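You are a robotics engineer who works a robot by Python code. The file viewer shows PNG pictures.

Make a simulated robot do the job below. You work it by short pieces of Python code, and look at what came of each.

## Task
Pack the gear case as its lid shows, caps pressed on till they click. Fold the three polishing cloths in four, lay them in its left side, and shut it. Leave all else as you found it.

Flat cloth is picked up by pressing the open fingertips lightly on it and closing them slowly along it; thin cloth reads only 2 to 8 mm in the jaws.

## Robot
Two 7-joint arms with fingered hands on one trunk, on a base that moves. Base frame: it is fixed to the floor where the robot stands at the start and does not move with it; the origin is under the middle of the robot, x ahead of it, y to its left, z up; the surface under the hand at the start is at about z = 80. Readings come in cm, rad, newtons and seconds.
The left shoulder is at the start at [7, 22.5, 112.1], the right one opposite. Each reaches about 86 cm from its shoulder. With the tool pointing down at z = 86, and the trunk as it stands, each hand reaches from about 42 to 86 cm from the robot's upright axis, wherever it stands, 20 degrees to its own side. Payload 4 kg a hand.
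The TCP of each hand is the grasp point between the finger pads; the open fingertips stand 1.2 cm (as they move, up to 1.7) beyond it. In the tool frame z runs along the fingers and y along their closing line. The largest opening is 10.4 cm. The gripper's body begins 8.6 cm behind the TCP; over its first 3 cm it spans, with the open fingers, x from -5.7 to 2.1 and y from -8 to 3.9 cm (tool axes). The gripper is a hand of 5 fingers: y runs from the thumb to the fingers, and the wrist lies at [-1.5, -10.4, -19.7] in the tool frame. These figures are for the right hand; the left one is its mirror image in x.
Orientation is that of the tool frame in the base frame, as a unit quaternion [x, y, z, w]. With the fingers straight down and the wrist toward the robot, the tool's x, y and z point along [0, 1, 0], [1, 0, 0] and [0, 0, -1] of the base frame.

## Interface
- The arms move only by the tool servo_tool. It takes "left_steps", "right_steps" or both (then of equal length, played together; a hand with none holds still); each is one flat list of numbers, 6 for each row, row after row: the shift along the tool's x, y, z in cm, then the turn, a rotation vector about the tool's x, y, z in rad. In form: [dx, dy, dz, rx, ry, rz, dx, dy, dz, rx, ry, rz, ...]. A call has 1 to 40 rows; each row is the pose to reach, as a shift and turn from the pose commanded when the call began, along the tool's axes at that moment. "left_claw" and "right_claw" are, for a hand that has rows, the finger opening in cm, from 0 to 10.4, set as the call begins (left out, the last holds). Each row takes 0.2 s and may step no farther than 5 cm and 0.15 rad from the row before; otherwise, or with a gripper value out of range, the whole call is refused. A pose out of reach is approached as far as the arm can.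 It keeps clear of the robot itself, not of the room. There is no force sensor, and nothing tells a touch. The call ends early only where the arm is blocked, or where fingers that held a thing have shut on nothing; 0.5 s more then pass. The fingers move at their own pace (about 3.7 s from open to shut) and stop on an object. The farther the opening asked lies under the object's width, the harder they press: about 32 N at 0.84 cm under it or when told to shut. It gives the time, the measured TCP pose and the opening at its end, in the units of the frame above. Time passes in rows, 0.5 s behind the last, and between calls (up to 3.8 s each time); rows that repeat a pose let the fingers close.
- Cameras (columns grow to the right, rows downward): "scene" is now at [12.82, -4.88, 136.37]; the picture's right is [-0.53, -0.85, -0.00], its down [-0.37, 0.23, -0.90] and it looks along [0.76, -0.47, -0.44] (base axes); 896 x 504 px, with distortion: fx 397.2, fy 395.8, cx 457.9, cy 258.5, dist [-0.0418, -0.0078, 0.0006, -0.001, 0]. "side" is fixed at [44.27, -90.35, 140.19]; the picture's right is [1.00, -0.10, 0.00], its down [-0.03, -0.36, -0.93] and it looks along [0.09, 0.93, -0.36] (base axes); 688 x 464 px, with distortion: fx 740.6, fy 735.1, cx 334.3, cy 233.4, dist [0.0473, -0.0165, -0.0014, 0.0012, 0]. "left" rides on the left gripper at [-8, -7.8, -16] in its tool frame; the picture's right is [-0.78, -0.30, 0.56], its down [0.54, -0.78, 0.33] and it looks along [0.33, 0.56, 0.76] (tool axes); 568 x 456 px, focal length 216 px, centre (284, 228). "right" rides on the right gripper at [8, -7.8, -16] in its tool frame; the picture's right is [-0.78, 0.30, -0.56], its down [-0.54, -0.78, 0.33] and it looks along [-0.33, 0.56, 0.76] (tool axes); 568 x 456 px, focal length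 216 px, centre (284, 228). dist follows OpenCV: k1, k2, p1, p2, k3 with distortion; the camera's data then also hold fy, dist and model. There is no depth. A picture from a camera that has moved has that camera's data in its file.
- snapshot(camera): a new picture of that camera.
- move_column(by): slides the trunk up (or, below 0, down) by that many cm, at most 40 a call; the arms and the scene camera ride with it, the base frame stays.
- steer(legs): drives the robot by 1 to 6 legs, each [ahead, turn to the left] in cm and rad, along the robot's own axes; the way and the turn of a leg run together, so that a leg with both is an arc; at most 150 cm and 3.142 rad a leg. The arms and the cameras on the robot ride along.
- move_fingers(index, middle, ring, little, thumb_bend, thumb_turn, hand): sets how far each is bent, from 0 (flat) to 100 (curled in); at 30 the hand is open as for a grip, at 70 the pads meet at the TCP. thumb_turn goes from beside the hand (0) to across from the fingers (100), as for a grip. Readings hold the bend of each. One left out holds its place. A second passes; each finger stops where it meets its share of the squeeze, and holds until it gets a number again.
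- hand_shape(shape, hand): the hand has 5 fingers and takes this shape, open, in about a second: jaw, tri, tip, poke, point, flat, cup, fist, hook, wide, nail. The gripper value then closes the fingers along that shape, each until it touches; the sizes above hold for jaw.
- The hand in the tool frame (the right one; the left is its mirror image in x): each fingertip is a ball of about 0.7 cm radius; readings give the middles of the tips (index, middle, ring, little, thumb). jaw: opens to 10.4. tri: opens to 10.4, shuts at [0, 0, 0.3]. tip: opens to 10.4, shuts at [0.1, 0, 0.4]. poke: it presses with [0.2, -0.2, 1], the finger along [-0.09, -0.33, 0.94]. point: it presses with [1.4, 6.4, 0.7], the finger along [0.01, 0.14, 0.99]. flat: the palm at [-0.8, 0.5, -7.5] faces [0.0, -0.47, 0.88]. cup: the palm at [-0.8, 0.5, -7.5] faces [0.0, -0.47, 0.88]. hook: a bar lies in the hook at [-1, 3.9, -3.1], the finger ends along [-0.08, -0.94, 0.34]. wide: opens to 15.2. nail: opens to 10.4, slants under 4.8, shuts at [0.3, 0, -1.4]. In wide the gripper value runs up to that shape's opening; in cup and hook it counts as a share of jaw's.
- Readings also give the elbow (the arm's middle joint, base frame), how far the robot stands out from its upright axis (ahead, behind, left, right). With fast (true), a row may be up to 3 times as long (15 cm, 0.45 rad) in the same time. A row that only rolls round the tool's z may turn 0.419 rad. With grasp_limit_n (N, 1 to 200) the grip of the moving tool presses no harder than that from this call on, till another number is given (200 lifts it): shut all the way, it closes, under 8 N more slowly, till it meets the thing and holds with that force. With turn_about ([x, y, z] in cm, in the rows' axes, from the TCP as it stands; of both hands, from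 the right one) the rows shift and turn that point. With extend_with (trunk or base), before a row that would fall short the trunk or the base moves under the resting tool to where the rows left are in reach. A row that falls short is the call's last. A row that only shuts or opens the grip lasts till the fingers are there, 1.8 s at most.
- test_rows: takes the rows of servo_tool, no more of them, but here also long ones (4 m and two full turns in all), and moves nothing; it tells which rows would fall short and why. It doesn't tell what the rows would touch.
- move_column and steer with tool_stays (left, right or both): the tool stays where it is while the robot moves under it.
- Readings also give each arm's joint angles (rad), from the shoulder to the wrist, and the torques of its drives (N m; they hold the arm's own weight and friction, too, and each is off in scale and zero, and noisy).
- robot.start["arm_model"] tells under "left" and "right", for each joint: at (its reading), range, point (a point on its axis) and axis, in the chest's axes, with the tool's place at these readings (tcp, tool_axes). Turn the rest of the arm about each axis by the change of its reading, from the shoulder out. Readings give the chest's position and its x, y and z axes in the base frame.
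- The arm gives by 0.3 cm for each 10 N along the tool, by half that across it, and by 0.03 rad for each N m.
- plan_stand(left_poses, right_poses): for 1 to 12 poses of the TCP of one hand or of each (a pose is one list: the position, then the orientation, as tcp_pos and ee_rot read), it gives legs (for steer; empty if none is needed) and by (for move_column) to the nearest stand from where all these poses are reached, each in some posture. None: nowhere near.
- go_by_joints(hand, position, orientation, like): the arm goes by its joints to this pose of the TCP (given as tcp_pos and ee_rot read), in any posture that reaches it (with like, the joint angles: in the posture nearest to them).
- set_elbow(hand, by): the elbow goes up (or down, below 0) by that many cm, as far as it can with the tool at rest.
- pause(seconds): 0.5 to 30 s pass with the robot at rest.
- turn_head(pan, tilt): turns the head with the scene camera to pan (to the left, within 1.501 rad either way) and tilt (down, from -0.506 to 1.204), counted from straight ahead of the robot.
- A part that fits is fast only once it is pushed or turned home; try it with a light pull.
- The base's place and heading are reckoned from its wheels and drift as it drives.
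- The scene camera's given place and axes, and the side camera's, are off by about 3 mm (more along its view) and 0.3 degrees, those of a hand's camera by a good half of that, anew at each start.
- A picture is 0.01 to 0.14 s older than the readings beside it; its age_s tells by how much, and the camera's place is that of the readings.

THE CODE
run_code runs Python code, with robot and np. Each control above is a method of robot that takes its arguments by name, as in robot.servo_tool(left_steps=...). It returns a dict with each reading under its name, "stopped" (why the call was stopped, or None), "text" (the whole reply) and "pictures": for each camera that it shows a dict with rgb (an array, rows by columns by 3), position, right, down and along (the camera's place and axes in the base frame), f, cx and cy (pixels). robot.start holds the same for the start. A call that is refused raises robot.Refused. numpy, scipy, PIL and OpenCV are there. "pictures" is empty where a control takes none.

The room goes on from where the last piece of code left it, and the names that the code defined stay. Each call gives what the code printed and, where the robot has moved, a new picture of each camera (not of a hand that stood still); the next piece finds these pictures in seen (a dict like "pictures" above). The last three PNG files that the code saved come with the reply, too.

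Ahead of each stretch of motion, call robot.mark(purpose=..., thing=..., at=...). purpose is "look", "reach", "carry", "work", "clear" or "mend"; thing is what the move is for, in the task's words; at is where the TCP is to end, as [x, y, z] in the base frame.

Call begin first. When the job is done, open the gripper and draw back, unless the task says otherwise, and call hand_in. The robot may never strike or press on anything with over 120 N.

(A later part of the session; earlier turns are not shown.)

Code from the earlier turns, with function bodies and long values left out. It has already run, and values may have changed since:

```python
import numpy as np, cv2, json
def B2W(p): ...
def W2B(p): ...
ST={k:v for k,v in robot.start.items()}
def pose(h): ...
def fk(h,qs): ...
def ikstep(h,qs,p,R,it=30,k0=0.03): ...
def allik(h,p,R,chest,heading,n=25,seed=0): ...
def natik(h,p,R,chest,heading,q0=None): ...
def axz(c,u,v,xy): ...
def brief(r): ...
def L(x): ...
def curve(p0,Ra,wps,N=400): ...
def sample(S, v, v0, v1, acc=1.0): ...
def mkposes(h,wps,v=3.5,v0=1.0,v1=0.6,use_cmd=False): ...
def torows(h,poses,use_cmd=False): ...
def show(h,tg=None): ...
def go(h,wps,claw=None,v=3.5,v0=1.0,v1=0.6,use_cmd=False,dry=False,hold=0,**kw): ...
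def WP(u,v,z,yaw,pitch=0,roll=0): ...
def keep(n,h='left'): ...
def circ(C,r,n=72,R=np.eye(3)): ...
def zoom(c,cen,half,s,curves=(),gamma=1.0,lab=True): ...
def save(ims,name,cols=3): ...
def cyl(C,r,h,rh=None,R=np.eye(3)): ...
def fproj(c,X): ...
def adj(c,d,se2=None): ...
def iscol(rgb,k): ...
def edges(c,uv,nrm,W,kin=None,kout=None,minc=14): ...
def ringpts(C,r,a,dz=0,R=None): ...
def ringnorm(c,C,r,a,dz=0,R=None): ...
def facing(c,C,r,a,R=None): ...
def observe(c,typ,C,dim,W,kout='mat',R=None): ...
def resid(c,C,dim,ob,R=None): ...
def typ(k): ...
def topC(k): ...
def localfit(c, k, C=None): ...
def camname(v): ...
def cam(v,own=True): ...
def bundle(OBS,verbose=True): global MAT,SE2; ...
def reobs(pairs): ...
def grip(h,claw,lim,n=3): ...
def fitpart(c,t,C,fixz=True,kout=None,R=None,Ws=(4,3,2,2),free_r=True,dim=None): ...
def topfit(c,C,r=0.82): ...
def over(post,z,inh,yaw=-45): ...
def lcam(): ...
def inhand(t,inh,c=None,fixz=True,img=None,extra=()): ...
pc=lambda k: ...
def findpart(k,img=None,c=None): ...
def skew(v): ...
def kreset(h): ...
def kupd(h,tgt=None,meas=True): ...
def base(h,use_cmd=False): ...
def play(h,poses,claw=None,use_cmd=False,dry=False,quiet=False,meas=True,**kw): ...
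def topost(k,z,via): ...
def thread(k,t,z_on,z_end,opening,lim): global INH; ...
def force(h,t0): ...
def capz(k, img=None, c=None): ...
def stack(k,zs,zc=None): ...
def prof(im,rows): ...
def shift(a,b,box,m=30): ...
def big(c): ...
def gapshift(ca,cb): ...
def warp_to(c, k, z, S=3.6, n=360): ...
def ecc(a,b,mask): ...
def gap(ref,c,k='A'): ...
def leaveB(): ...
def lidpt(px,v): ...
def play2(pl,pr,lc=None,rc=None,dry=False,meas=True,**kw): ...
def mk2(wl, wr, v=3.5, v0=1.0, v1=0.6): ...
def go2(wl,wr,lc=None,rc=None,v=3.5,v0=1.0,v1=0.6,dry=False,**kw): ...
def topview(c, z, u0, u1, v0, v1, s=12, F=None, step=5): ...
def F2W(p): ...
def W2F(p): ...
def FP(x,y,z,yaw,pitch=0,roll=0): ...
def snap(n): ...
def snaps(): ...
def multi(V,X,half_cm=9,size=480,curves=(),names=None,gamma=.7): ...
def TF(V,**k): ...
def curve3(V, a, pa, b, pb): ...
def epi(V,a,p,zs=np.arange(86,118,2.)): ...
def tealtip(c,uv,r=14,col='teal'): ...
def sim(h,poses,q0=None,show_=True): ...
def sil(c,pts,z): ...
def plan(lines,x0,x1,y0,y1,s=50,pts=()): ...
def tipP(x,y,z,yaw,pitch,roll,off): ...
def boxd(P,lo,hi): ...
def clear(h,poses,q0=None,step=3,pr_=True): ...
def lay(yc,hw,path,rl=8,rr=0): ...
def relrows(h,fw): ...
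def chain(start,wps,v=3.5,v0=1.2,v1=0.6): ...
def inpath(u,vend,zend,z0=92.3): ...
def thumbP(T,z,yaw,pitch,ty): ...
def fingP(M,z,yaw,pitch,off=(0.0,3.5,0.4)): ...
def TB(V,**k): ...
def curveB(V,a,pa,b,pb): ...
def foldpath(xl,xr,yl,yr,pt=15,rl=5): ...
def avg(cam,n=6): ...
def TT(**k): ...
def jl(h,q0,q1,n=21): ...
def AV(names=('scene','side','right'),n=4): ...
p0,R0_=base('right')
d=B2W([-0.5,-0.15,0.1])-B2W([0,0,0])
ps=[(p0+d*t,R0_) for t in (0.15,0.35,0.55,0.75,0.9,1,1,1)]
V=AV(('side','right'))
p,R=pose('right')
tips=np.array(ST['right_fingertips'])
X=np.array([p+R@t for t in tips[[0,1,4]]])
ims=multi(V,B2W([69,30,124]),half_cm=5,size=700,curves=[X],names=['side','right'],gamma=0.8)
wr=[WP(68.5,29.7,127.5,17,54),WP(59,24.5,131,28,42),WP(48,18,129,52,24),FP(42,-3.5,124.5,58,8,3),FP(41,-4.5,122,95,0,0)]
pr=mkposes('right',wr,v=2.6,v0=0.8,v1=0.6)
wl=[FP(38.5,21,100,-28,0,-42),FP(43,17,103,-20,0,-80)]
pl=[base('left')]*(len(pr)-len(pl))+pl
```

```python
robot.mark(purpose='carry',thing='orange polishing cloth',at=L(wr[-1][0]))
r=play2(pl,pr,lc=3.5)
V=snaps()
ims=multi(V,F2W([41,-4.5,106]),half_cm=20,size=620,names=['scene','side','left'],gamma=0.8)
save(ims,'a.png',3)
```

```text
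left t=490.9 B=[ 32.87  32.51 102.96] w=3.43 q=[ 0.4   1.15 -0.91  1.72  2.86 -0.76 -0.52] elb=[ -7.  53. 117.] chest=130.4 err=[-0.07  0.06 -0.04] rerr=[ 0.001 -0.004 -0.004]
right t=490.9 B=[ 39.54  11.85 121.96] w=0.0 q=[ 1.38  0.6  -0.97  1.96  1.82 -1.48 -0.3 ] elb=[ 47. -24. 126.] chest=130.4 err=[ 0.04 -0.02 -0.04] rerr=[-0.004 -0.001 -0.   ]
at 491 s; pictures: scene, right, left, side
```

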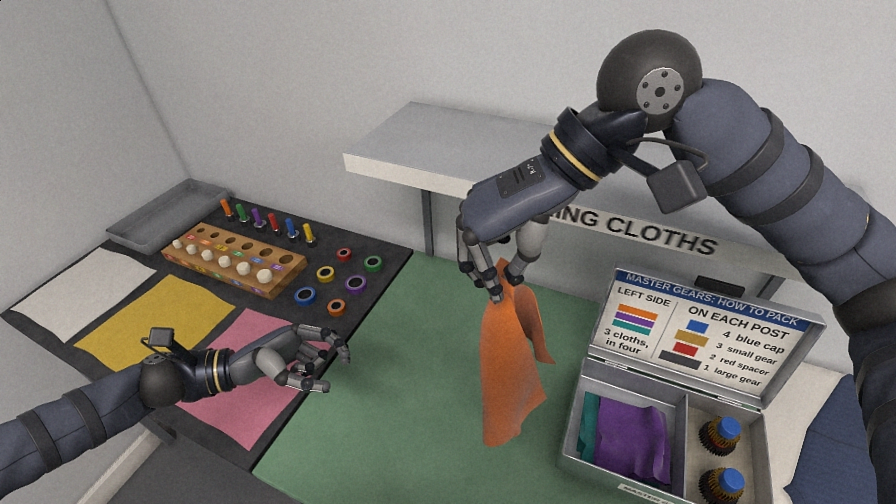

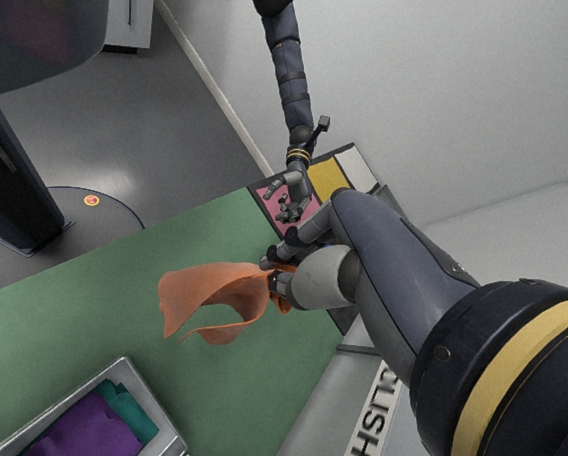

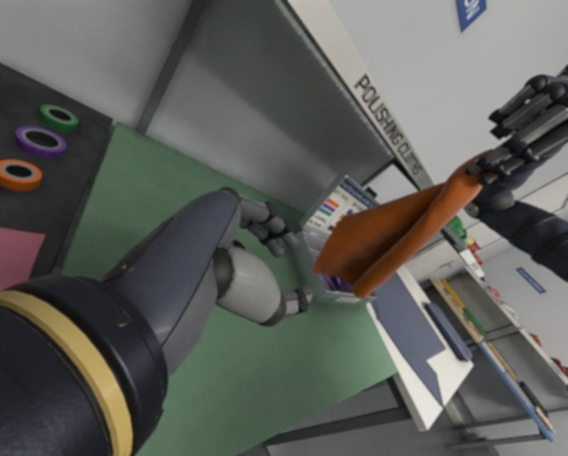

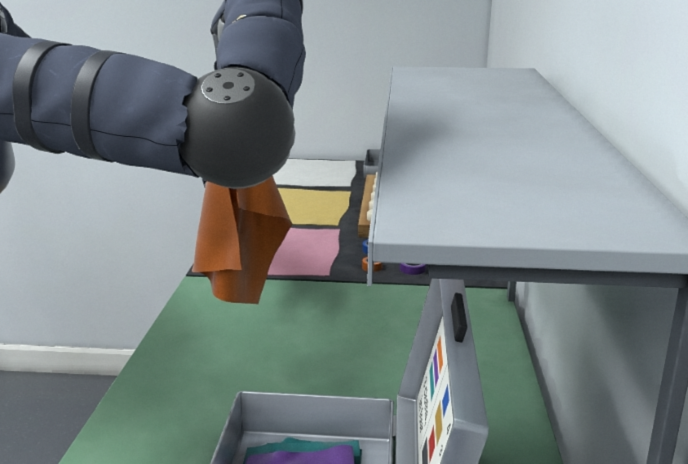

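```python
V=snaps()
ims=multi(V,F2W([41,-4.5,106]),half_cm=19,size=780,names=['scene','side','left','right'],gamma=0.8)
save(ims,'b.png',2)
```

```text
at 495 s; pictures: b.png
```

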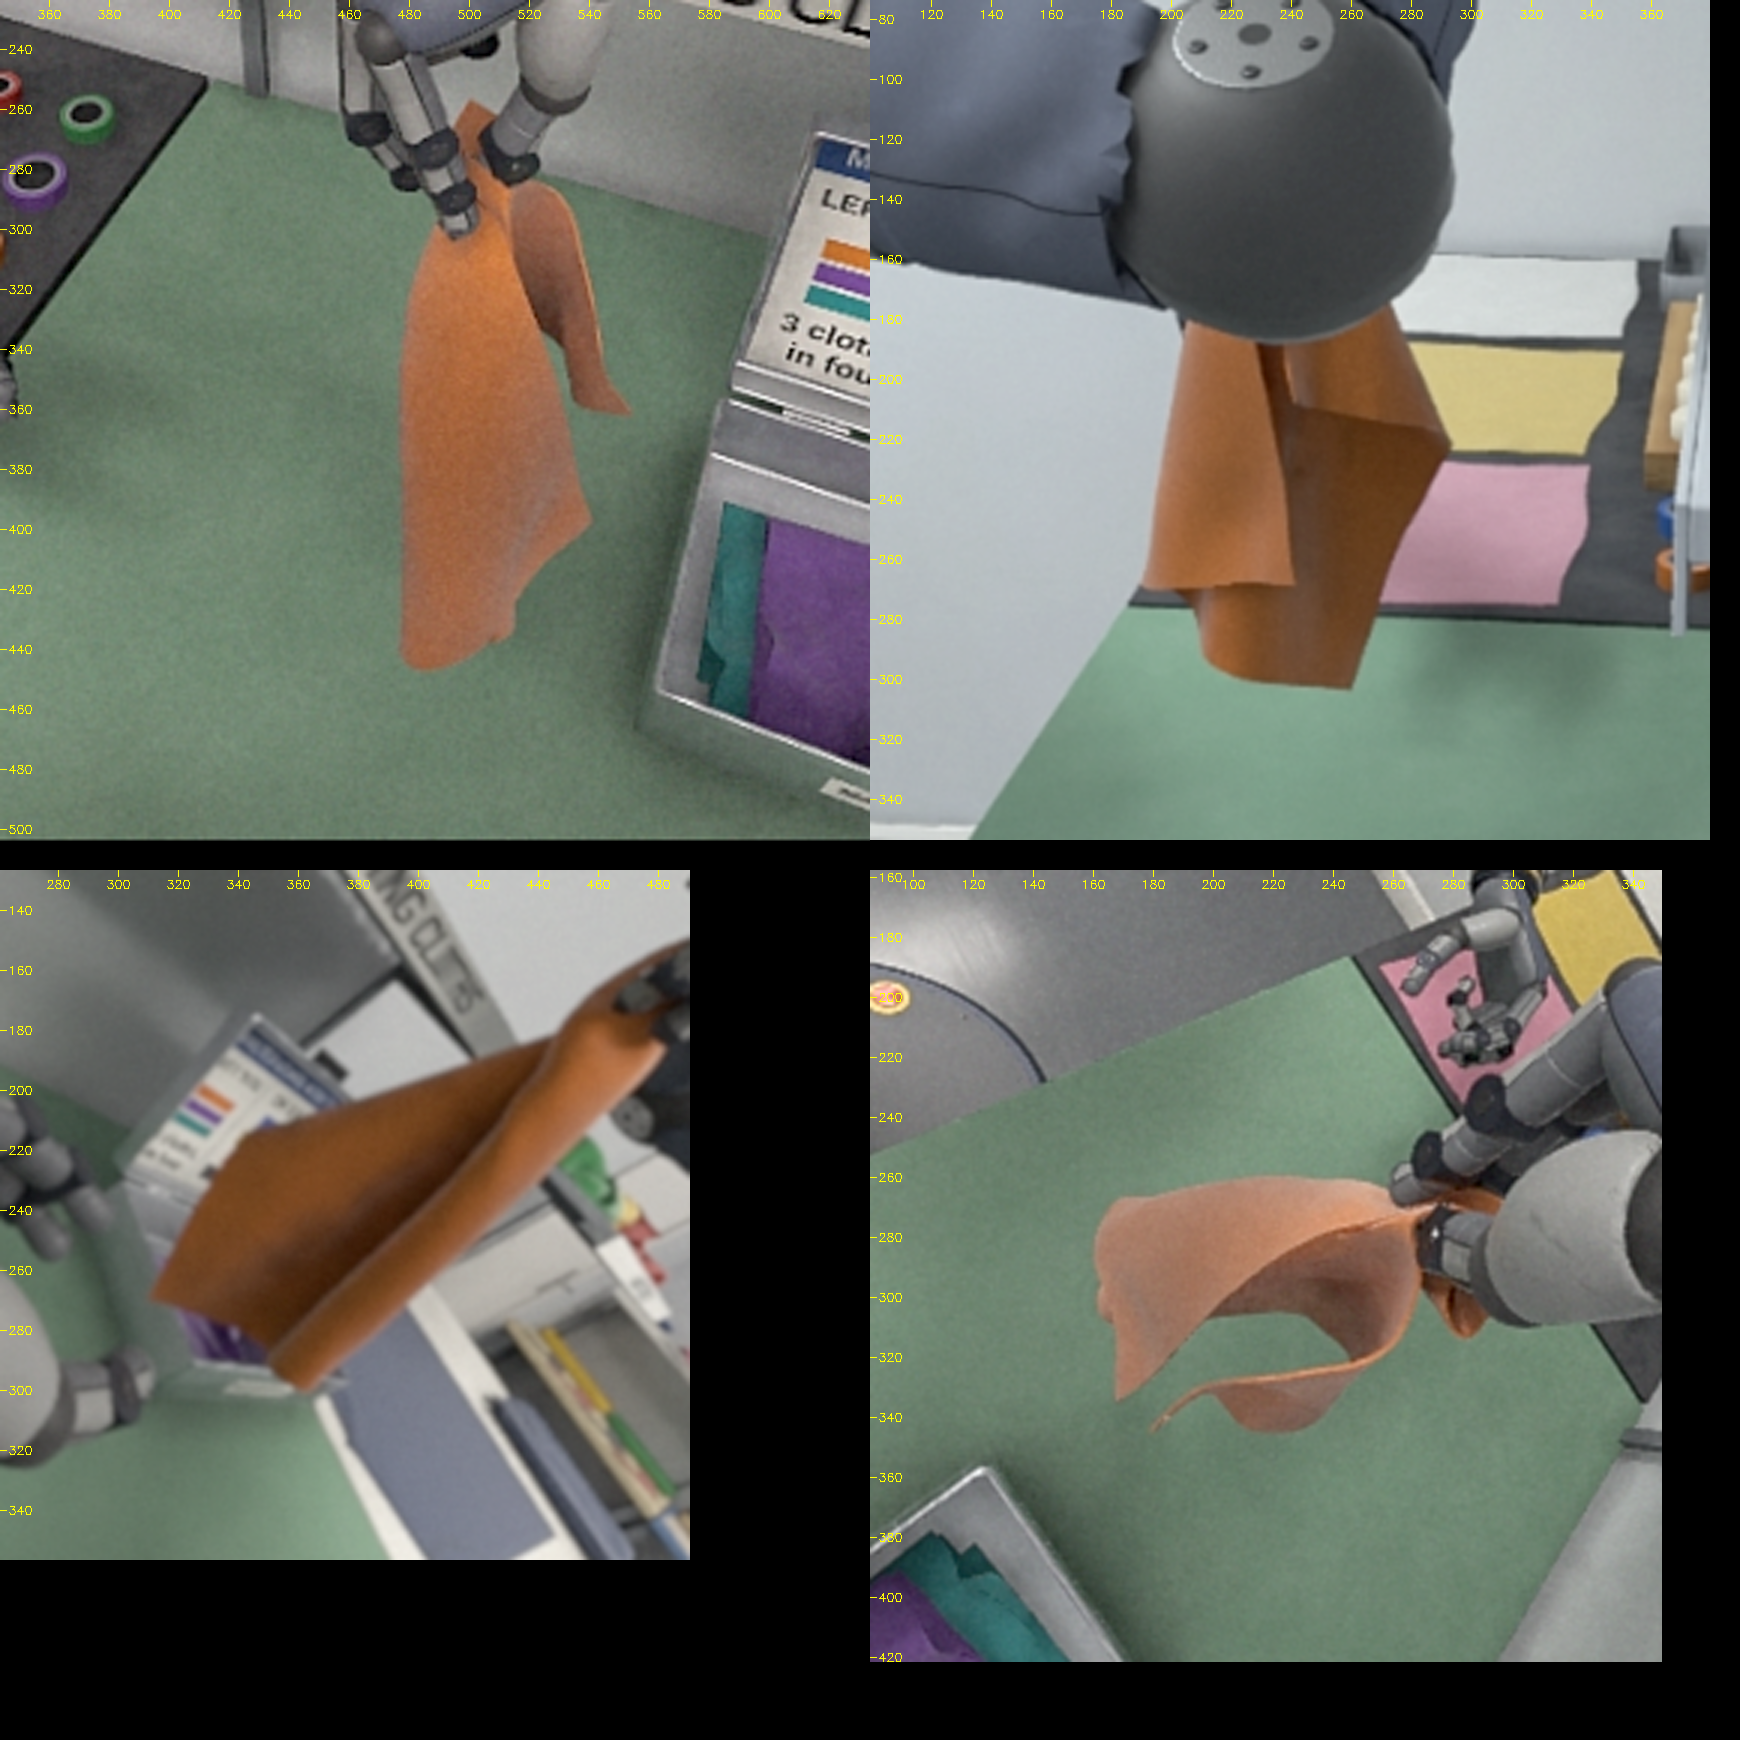

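```python
V=AV(('scene','side','left','right'),3)
print('M');M=TF(V,scene=(541,397),side=(241,268),right=(167.5,334))
print('Lat');La=TF(V,scene=(554,362),side=(241,208.5),right=(179,345))
print('Diag');D=TF(V,side=(261,303),left=(311,269))
ims=[zoom(V['scene'],(515,385),60,7,gamma=0.8),zoom(V['side'],(235,245),60,7,gamma=0.8),zoom(V['right'],(210,305),60,7,gamma=0.8),zoom(V['left'],(360,255),60,7,gamma=0.7)]
save(ims,'a.png',2)
```

```text
M
[ 39.34 -11.8  101.31] [0.11, 0.18, 0.28]
Lat
[ 39.7  -12.33 109.58] [0.08, 0.09, 0.16]
Diag
[43.35 -5.37 92.56] [0.06, 0.06]
at 495 s; pictures: a.png
```

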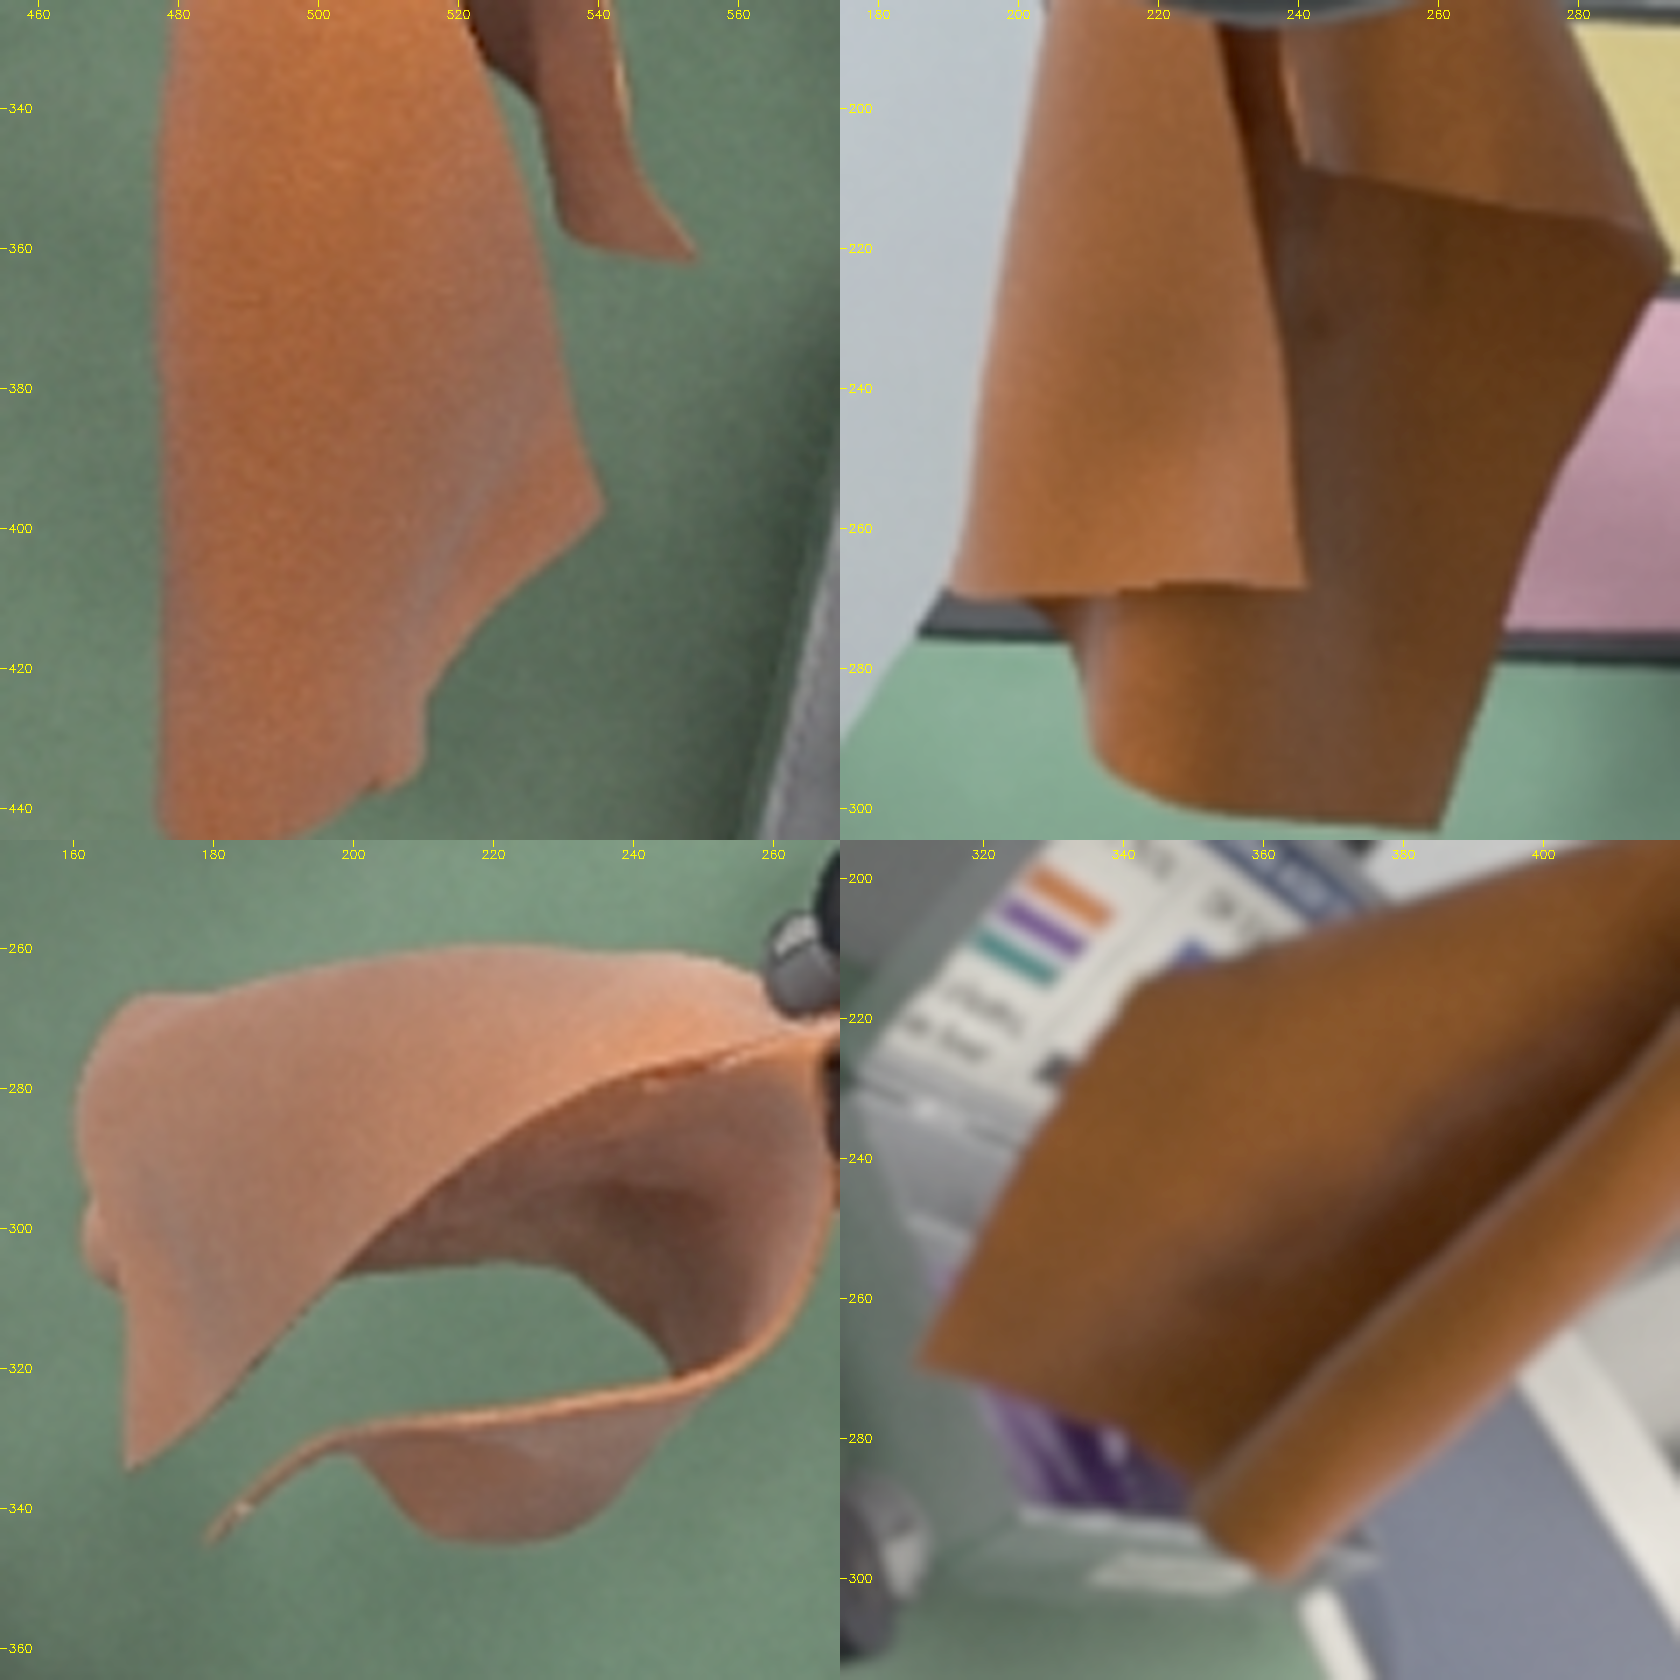

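```python
p,R=pose('right');tips=np.array(ST['right_fingertips']);X=np.array([p+R@t for t in tips[[0,1,4]]]);print(tips)
ims=multi(V,p,half_cm=5.5,size=600,curves=[X],names=['scene','left','right'],gamma=0.7)
save(ims,'a.png',3)
```

```text
[[ 1.    0.12  0.4 ]
 [-0.88  0.16  0.52]
 [-2.66 -0.54 -6.63]
 [-3.78 -0.68 -7.21]
 [-0.13 -0.88  0.39]]
at 495 s; pictures: a.png
```

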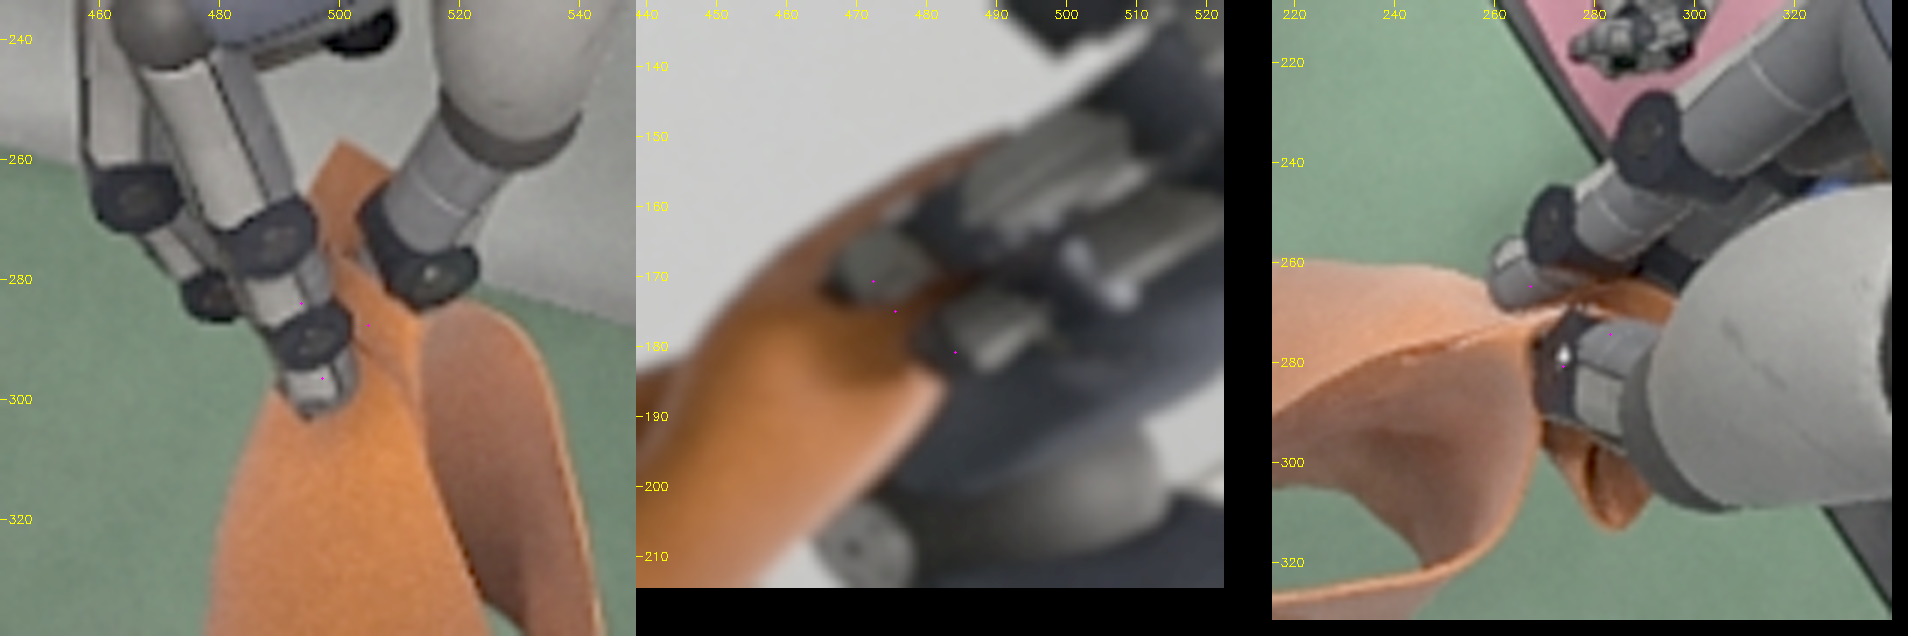

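```python
pa=[(553,361),(544,345),(542,330),(538,305),(533,291),(527,285.5),(521,284),(516,285.5),(514,290)]
pb=[(179,345),(198,329),(220,326),(245,322),(257,317),(264,307),(268,295),(268,283),(266,274)]
C=curve3(V,'scene',pa,'right',pb)
print(np.array([R.T@(c-p) for c in C]).round(1))
print({k:ST[k] for k in ST if 'allow' in k})
ims=[zoom(V['scene'],(508,280),30,13,gamma=0.7),zoom(V['right'],(272,290),30,13,gamma=0.7)]
save(ims,'a.png',2)
```

```text
(553, 361) [ 39.6 -12.1 110.1] 0.04
(544, 345) [ 39.7 -10.5 113.4] 0.0
(542, 330) [ 40.2 -10.  115.6] 0.02
(538, 305) [ 41.1  -9.2 118.9] 0.01
(533, 291) [ 41.5  -8.5 120.7] 0.0
(527, 285.5) [ 41.2  -7.7 121.9] 0.01
(521, 284) [ 40.3  -6.8 123.1] 0.0
(516, 285.5) [ 40.3  -6.4 122.8] 0.05
(514, 290) [ 41.7  -6.5 120.7] 0.01
[[ 2.1 -7.3 11.9]
 [ 1.9 -5.8  8.6]
 [ 1.3 -5.4  6.4]
 [ 0.4 -4.7  3. ]
 [-0.2 -4.   1.3]
 [ 0.1 -3.1  0.1]
 [ 1.  -2.2 -1.2]
 [ 0.9 -1.8 -0.9]
 [-0.5 -2.   1.3]]
{"left joints allow a turn about the tool's z of": [1.745, -3.142], "right joints allow a turn about the tool's z of": [3.84, -2.618]}
at 495 s; pictures: a.png
```

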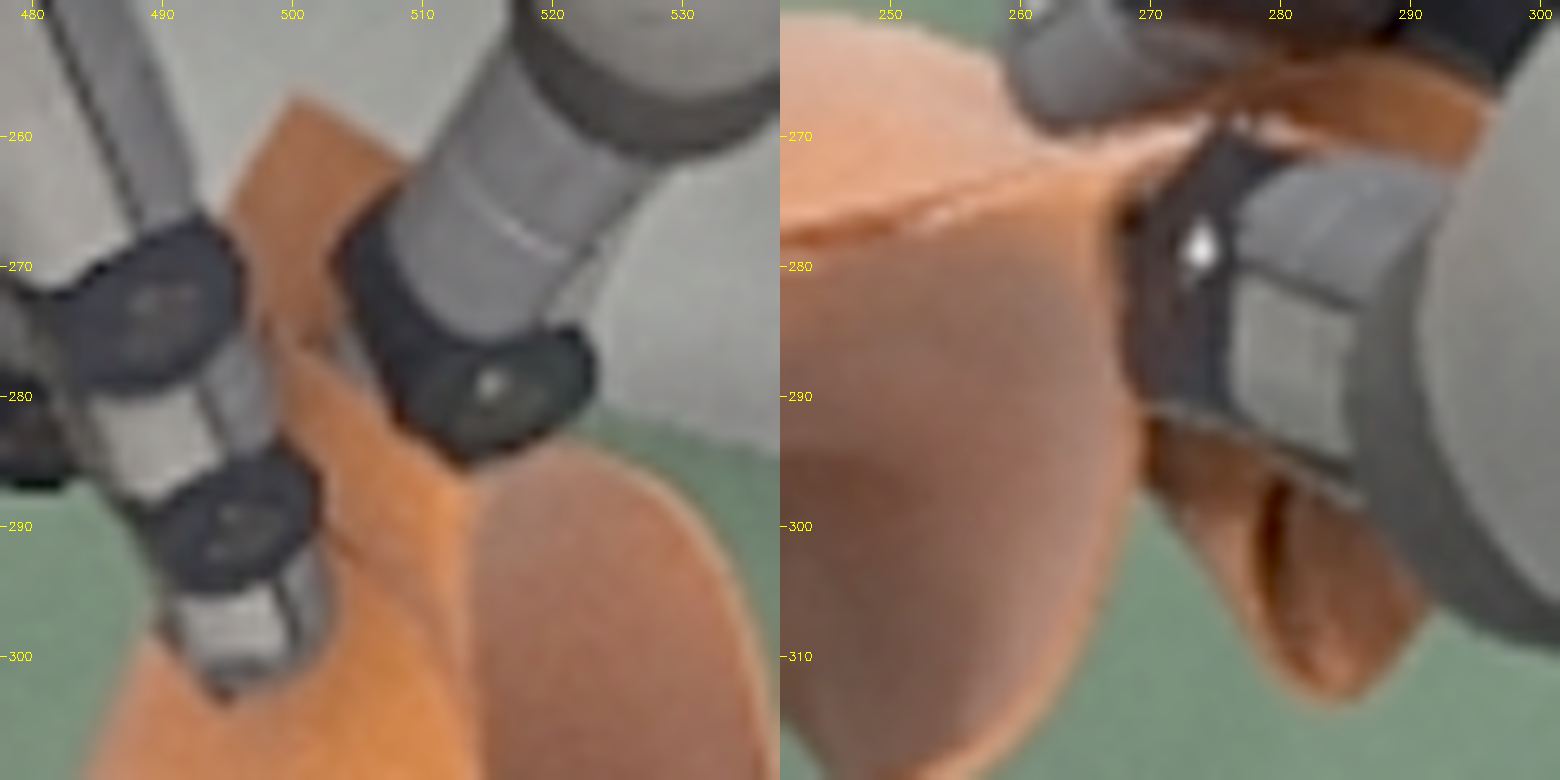

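```python
print('edge1');C1=curve3(V,'side',[(260.5,303),(265,288),(271,268),(279,247),(290,226)],'left',[(310.5,269),(318,252),(327,236),(341,216),(346,213)])
print('edge2');C2=curve3(V,'side',[(250,302.5),(240,302),(228,300.5),(218,297),(211,292)],'left',[(310.5,269),(325,273),(340,278),(348,284),(352,288)])
print('M edges');C3=curve3(V,'scene',[(540.5,397),(535,378),(529,355),(522,330)],'right',[(167.5,334),(180,325),(197,307),(215,292),(235,280)])
C4=curve3(V,'scene',[(533,404),(524,412),(516,423),(505,437),(490,445)],'side',[(241,268),(230,267.5),(220,268),(205,270),(190,268)])
```

```text
edge1
(260.5, 303) [43.3 -5.2 92.5] 0.1
(265, 288) [44.1 -4.4 94.4] 0.01
(271, 268) [45.3 -3.7 97. ] 0.01
(279, 247) [ 46.5  -3.7 100.1] 0.0
(290, 226) [ 47.9  -4.8 103.6] 0.02
edge2
(250, 302.5) [41.4 -7.1 93.8] 0.01
(240, 302) [39.8 -8.3 94.6] 0.01
(228, 300.5) [38.1 -9.  95.4] 0.0
(218, 297) [36.8 -8.6 96. ] 0.0
(211, 292) [36.2 -7.8 96.5] 0.13
M edges
(540.5, 397) [ 39.  -11.6 102.2] 0.0
(535, 378) [ 38.9 -10.2 107.3] 0.02
(529, 355) [ 38.4  -8.6 113.3] 0.0
(522, 330) [ 38.4  -7.2 118. ] 0.01
(533, 404) [ 38.6 -10.7 101. ] 0.0
(524, 412) [ 37.7  -9.4 100.5] 0.01
(516, 423) [ 36.4  -8.2 100. ] 0.01
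(505, 437) [34.8 -6.6 99.6] 0.01
(490, 445) [34.  -4.6 99. ] 0.0
at 495 s; pictures: none, as the robot has not moved
```

```python
wr=[FP(41,-4.5,126,115)]
wl=[FP(44.5,9,100,-23,0,-97),FP(45.7,1.2,97.2,-25,0,-110)]
pl=mkposes('left',wl,v=2.4,v0=1.0,v1=0.6)
pr=mkposes('right',wr,v=1.4,v0=0.5,v1=0.4)
print(len(pl),len(pr))
clear('right',pr,step=4);q=sim('left',pl)
play2(pl,pr,dry=True)
```

```text
9 9
0 [ 41.   -4.5 122.3] [ 1.39  0.6  -0.97  1.94  1.84 -1.48 -0.34] e 0.0 elbB [ 47. -23. 127.] shelf 6.3 lid 20.5
4 [ 41.   -4.5 124.3] [ 1.45  0.55 -0.97  1.85  1.96 -1.55 -0.5 ] e 0.0 elbB [ 48. -22. 128.] shelf 6.7 lid 21.4
8 [ 41.   -4.5 126. ] [ 1.5   0.52 -0.99  1.77  2.05 -1.62 -0.64] e 0.0 elbB [ 48. -20. 130.] shelf 7.4 lid 22.4
right min clearance [ 6.3 20.5]
0 [ 0.36  1.08 -0.87  1.69  2.82 -0.78 -0.48] 0.0 elb [ 15.  51. 115.] wr [ 40.  38. 104.]
3 [ 0.29  0.77 -0.75  1.51  2.72 -0.9  -0.39] 0.0 elb [ 16.  44. 107.] wr [42. 32. 97.]
6 [ 0.27  0.47 -0.66  1.29  2.61 -1.02 -0.35] 0.0 elb [ 17.  36. 102.] wr [44. 25. 91.]
8 [ 0.26  0.35 -0.6   1.19  2.54 -1.09 -0.33] 0.0 elb [ 17.  33. 100.] wr [44. 22. 89.]
9 rows ['every row is in reach']
at 495 s; pictures: scene, side
```

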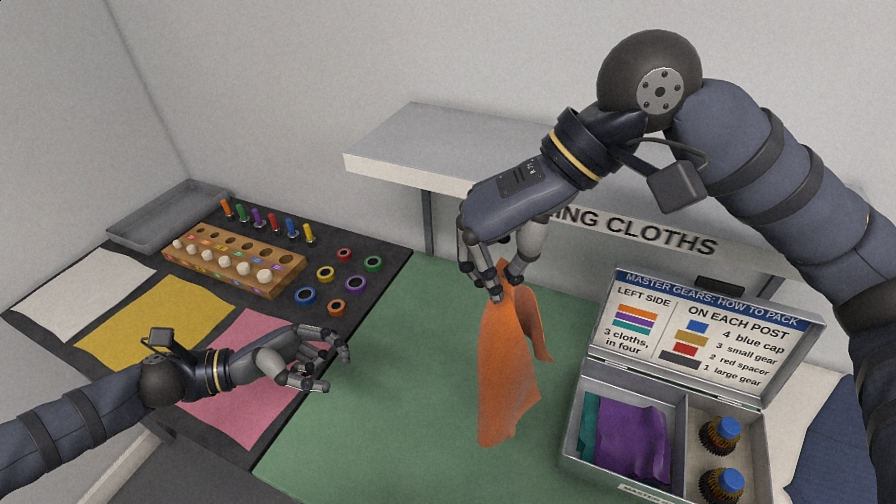

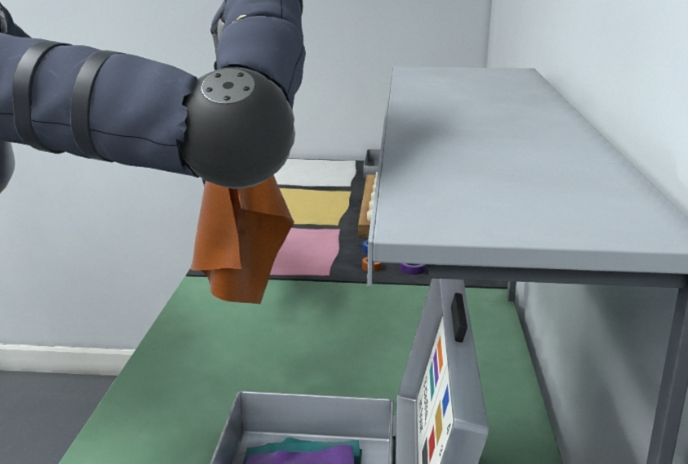

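```python
robot.mark(purpose='reach',thing='bottom corner of the orange polishing cloth',at=L(F2W([42.9,-5.3,99.7])))
r=play2(pl,pr)
```

```text
left t=497.0 B=[41.55 18.95 97.26] w=3.43 q=[ 0.23  0.32 -0.53  1.2   2.47 -1.11 -0.3 ] elb=[  3.  36. 100.] chest=130.43 err=[-0.04 -0.01  0.06] rerr=[ 0.    -0.003  0.004]
right t=497.0 B=[ 39.51  11.84 125.99] w=0.0 q=[ 1.45  0.49 -0.92  1.77  2.01 -1.66 -0.61] elb=[ 48. -20. 128.] chest=130.43 err=[ 0.01 -0.04 -0.01] rerr=[ 0.001 -0.002 -0.001]
at 497 s; pictures: scene, right, left, side
```

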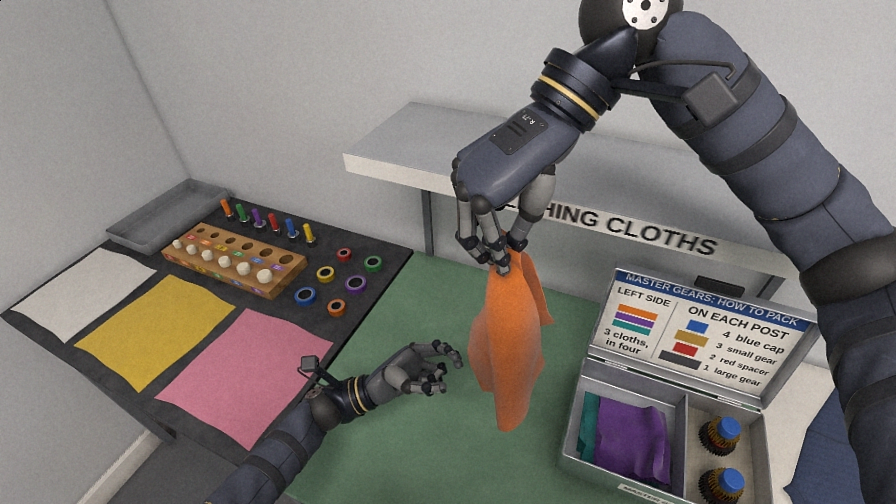

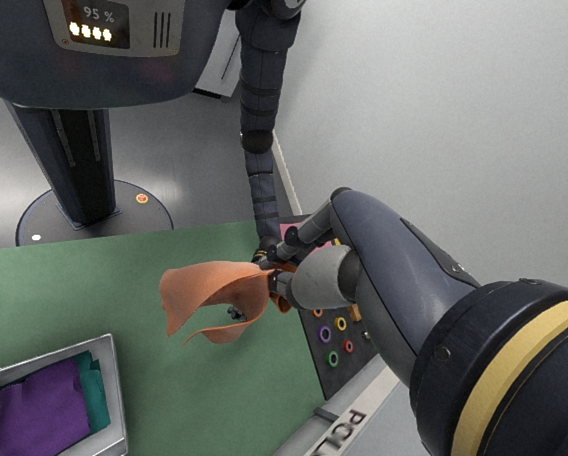

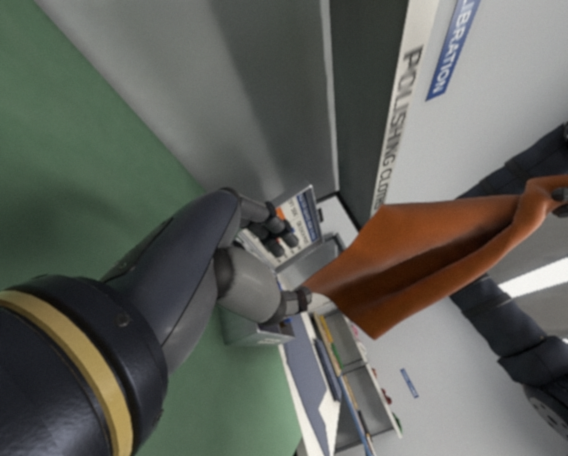

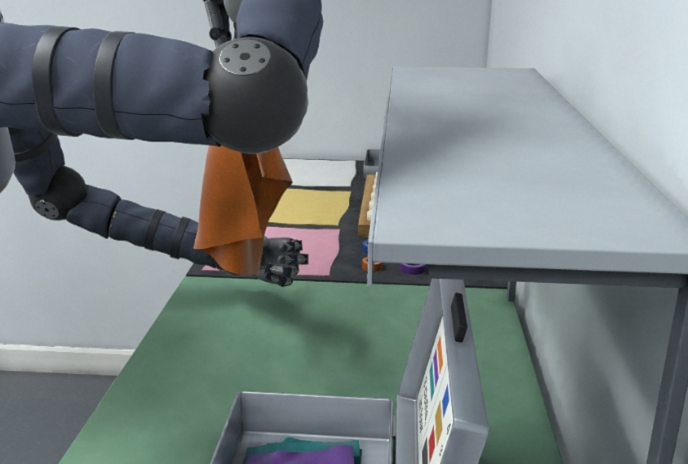

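```python
V=AV(('scene','side','left','right'),3)
p,R=pose('left');tips=np.array(ST['left_fingertips']);X=np.array([p+R@t for t in tips[[0,1,4]]]);print(tips,[W2F(x).round(1) for x in X])
ims=multi(V,F2W([43,-4,100]),half_cm=9,size=700,curves=[X],names=['scene','side','left','right'],gamma=0.7)
save(ims,'a.png',2)
```

```text
[[-0.89  2.61  0.45]
 [ 0.93  2.39  0.41]
 [ 2.48 -0.69 -5.51]
 [ 3.57 -0.75 -6.2 ]
 [ 0.04 -2.57  0.28]] [array([48. ,  0. , 98.3]), array([47.5, -0.4, 96.5]), array([43.2,  2. , 97.3])]
at 498 s; pictures: a.png
```

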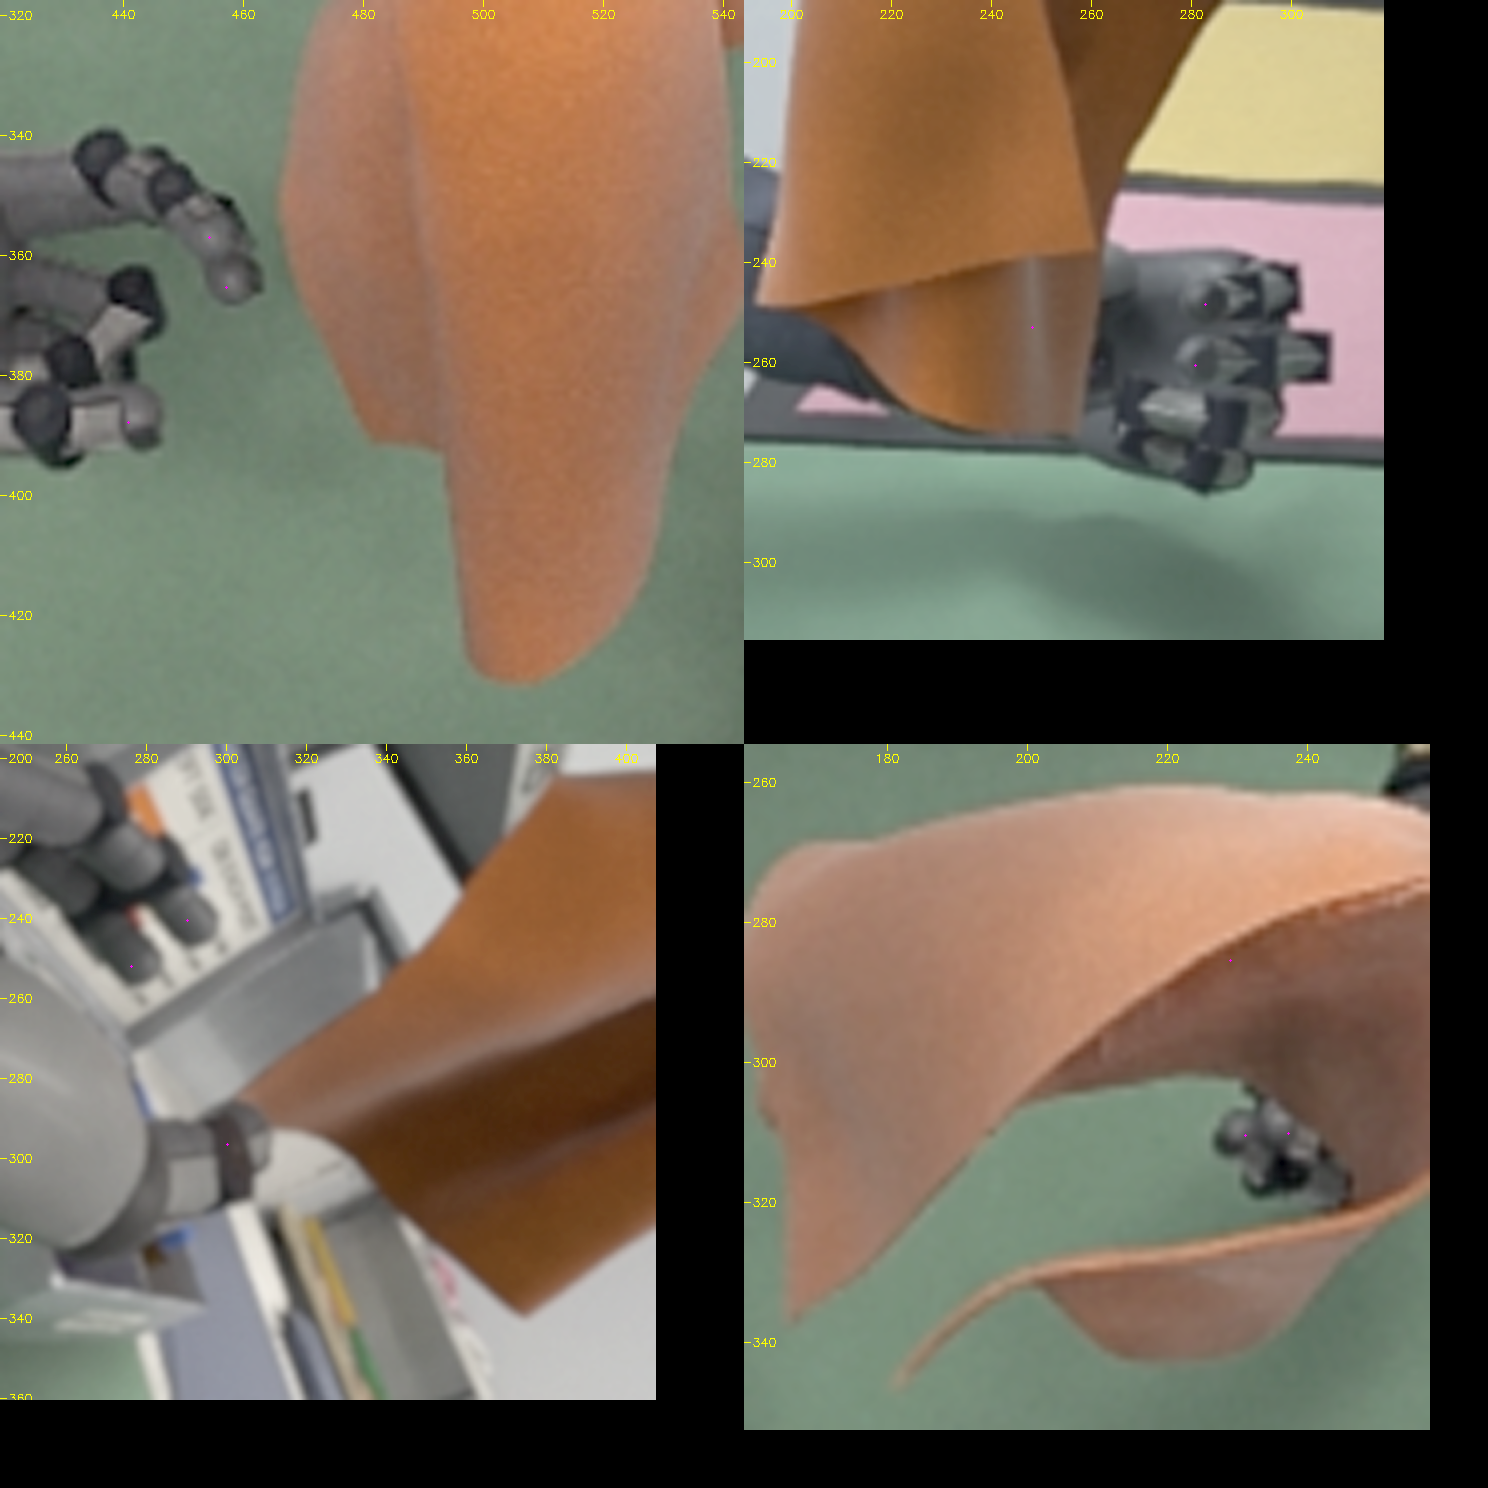

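```python
D=TF(V,scene=(481.5,391.5),side=(257,274.5))
print('edge1');C1=curve3(V,'scene',[(478,384),(474,374),(469,362),(466,352)],'left',[(302,287),(320,272),(340,257),(352,245),(365,226),(382,204)])
C1b=curve3(V,'side',[(258.5,262),(260,250),(263,233),(268,218)],'left',[(302,287),(320,272),(340,257),(352,245),(365,226),(382,204)])
print('edge2');C2=curve3(V,'side',[(250,274.5),(240,274),(230,272),(222,267)],'left',[(305,291),(315,292.5),(324,295),(333,300),(342,312)])
C2b=curve3(V,'scene',[(487,391.5),(493,393)],'side',[(257,274.5),(240,274),(230,272)])
```

```text
[43.09 -4.07 96.44] [0.06, 0.06]
edge1
(478, 384) [43.4 -3.5 98. ] 0.0
(474, 374) [44.  -2.9 99.8] 0.0
(469, 362) [ 44.6  -2.1 102.1] 0.01
(466, 352) [ 45.3  -1.7 103.6] 0.01
(258.5, 262) [43.5 -3.9 98.3] 0.01
(260, 250) [44.  -2.8 99.6] 0.01
(263, 233) [ 44.6  -2.4 102. ] 0.01
(268, 218) [ 45.5  -1.8 104. ] 0.01
edge2
(250, 274.5) [41.5 -7.6 98.2] 0.0
(240, 274) [ 39.7 -10.1  99.6] 0.0
(230, 272) [ 38.3 -10.2 100.2] 0.01
(222, 267) [ 37.6  -8.9 100.4] 0.12
(487, 391.5) [42.8 -4.9 96.9] 0.0
(493, 393) [42.3 -5.7 97.3] 0.0
at 498 s; pictures: none, as the robot has not moved
```

```python
r=go('left',[FP(44.5,-2.2,98.5,-27,0,-110),FP(43.1,-5.0,99.5,-28,0,-110)],v=1.6,v0=0.8,v1=0.5)
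r=grip('left',0,20,1)
V=AV(('scene','side','left'),2)
p,R=pose('left');tips=np.array(ST['left_fingertips']);X=np.array([p+R@t for t in tips[[0,1,4]]])
ims=multi(V,p,half_cm=7,size=580,curves=[X],names=['scene','side','left'],gamma=0.7)
save(ims,'a.png',3)
```

```text
left t=500.0 B=[41.63 12.22 99.46] w=3.43 q=[ 0.21  0.26 -0.6   1.32  2.4  -1.   -0.23] elb=[ 3. 33. 99.] chest=130.43 err=[ 0.   -0.02 -0.04] rerr=[-0.001  0.001 -0.001]
left t=501.7 B=[41.65 12.23 99.48] w=0.0 q=[ 0.21  0.26 -0.6   1.32  2.4  -1.   -0.23] elb=[ 3. 33. 99.] chest=130.43
None [[-1.01, 0.48, 0.51], [0.91, 0.33, 0.58], [2.48, -0.69, -5.51], [3.57, -0.75, -6.2], [-0.05, -0.74, 0.56]]
at 502 s; pictures: scene, left, side, a.png
```

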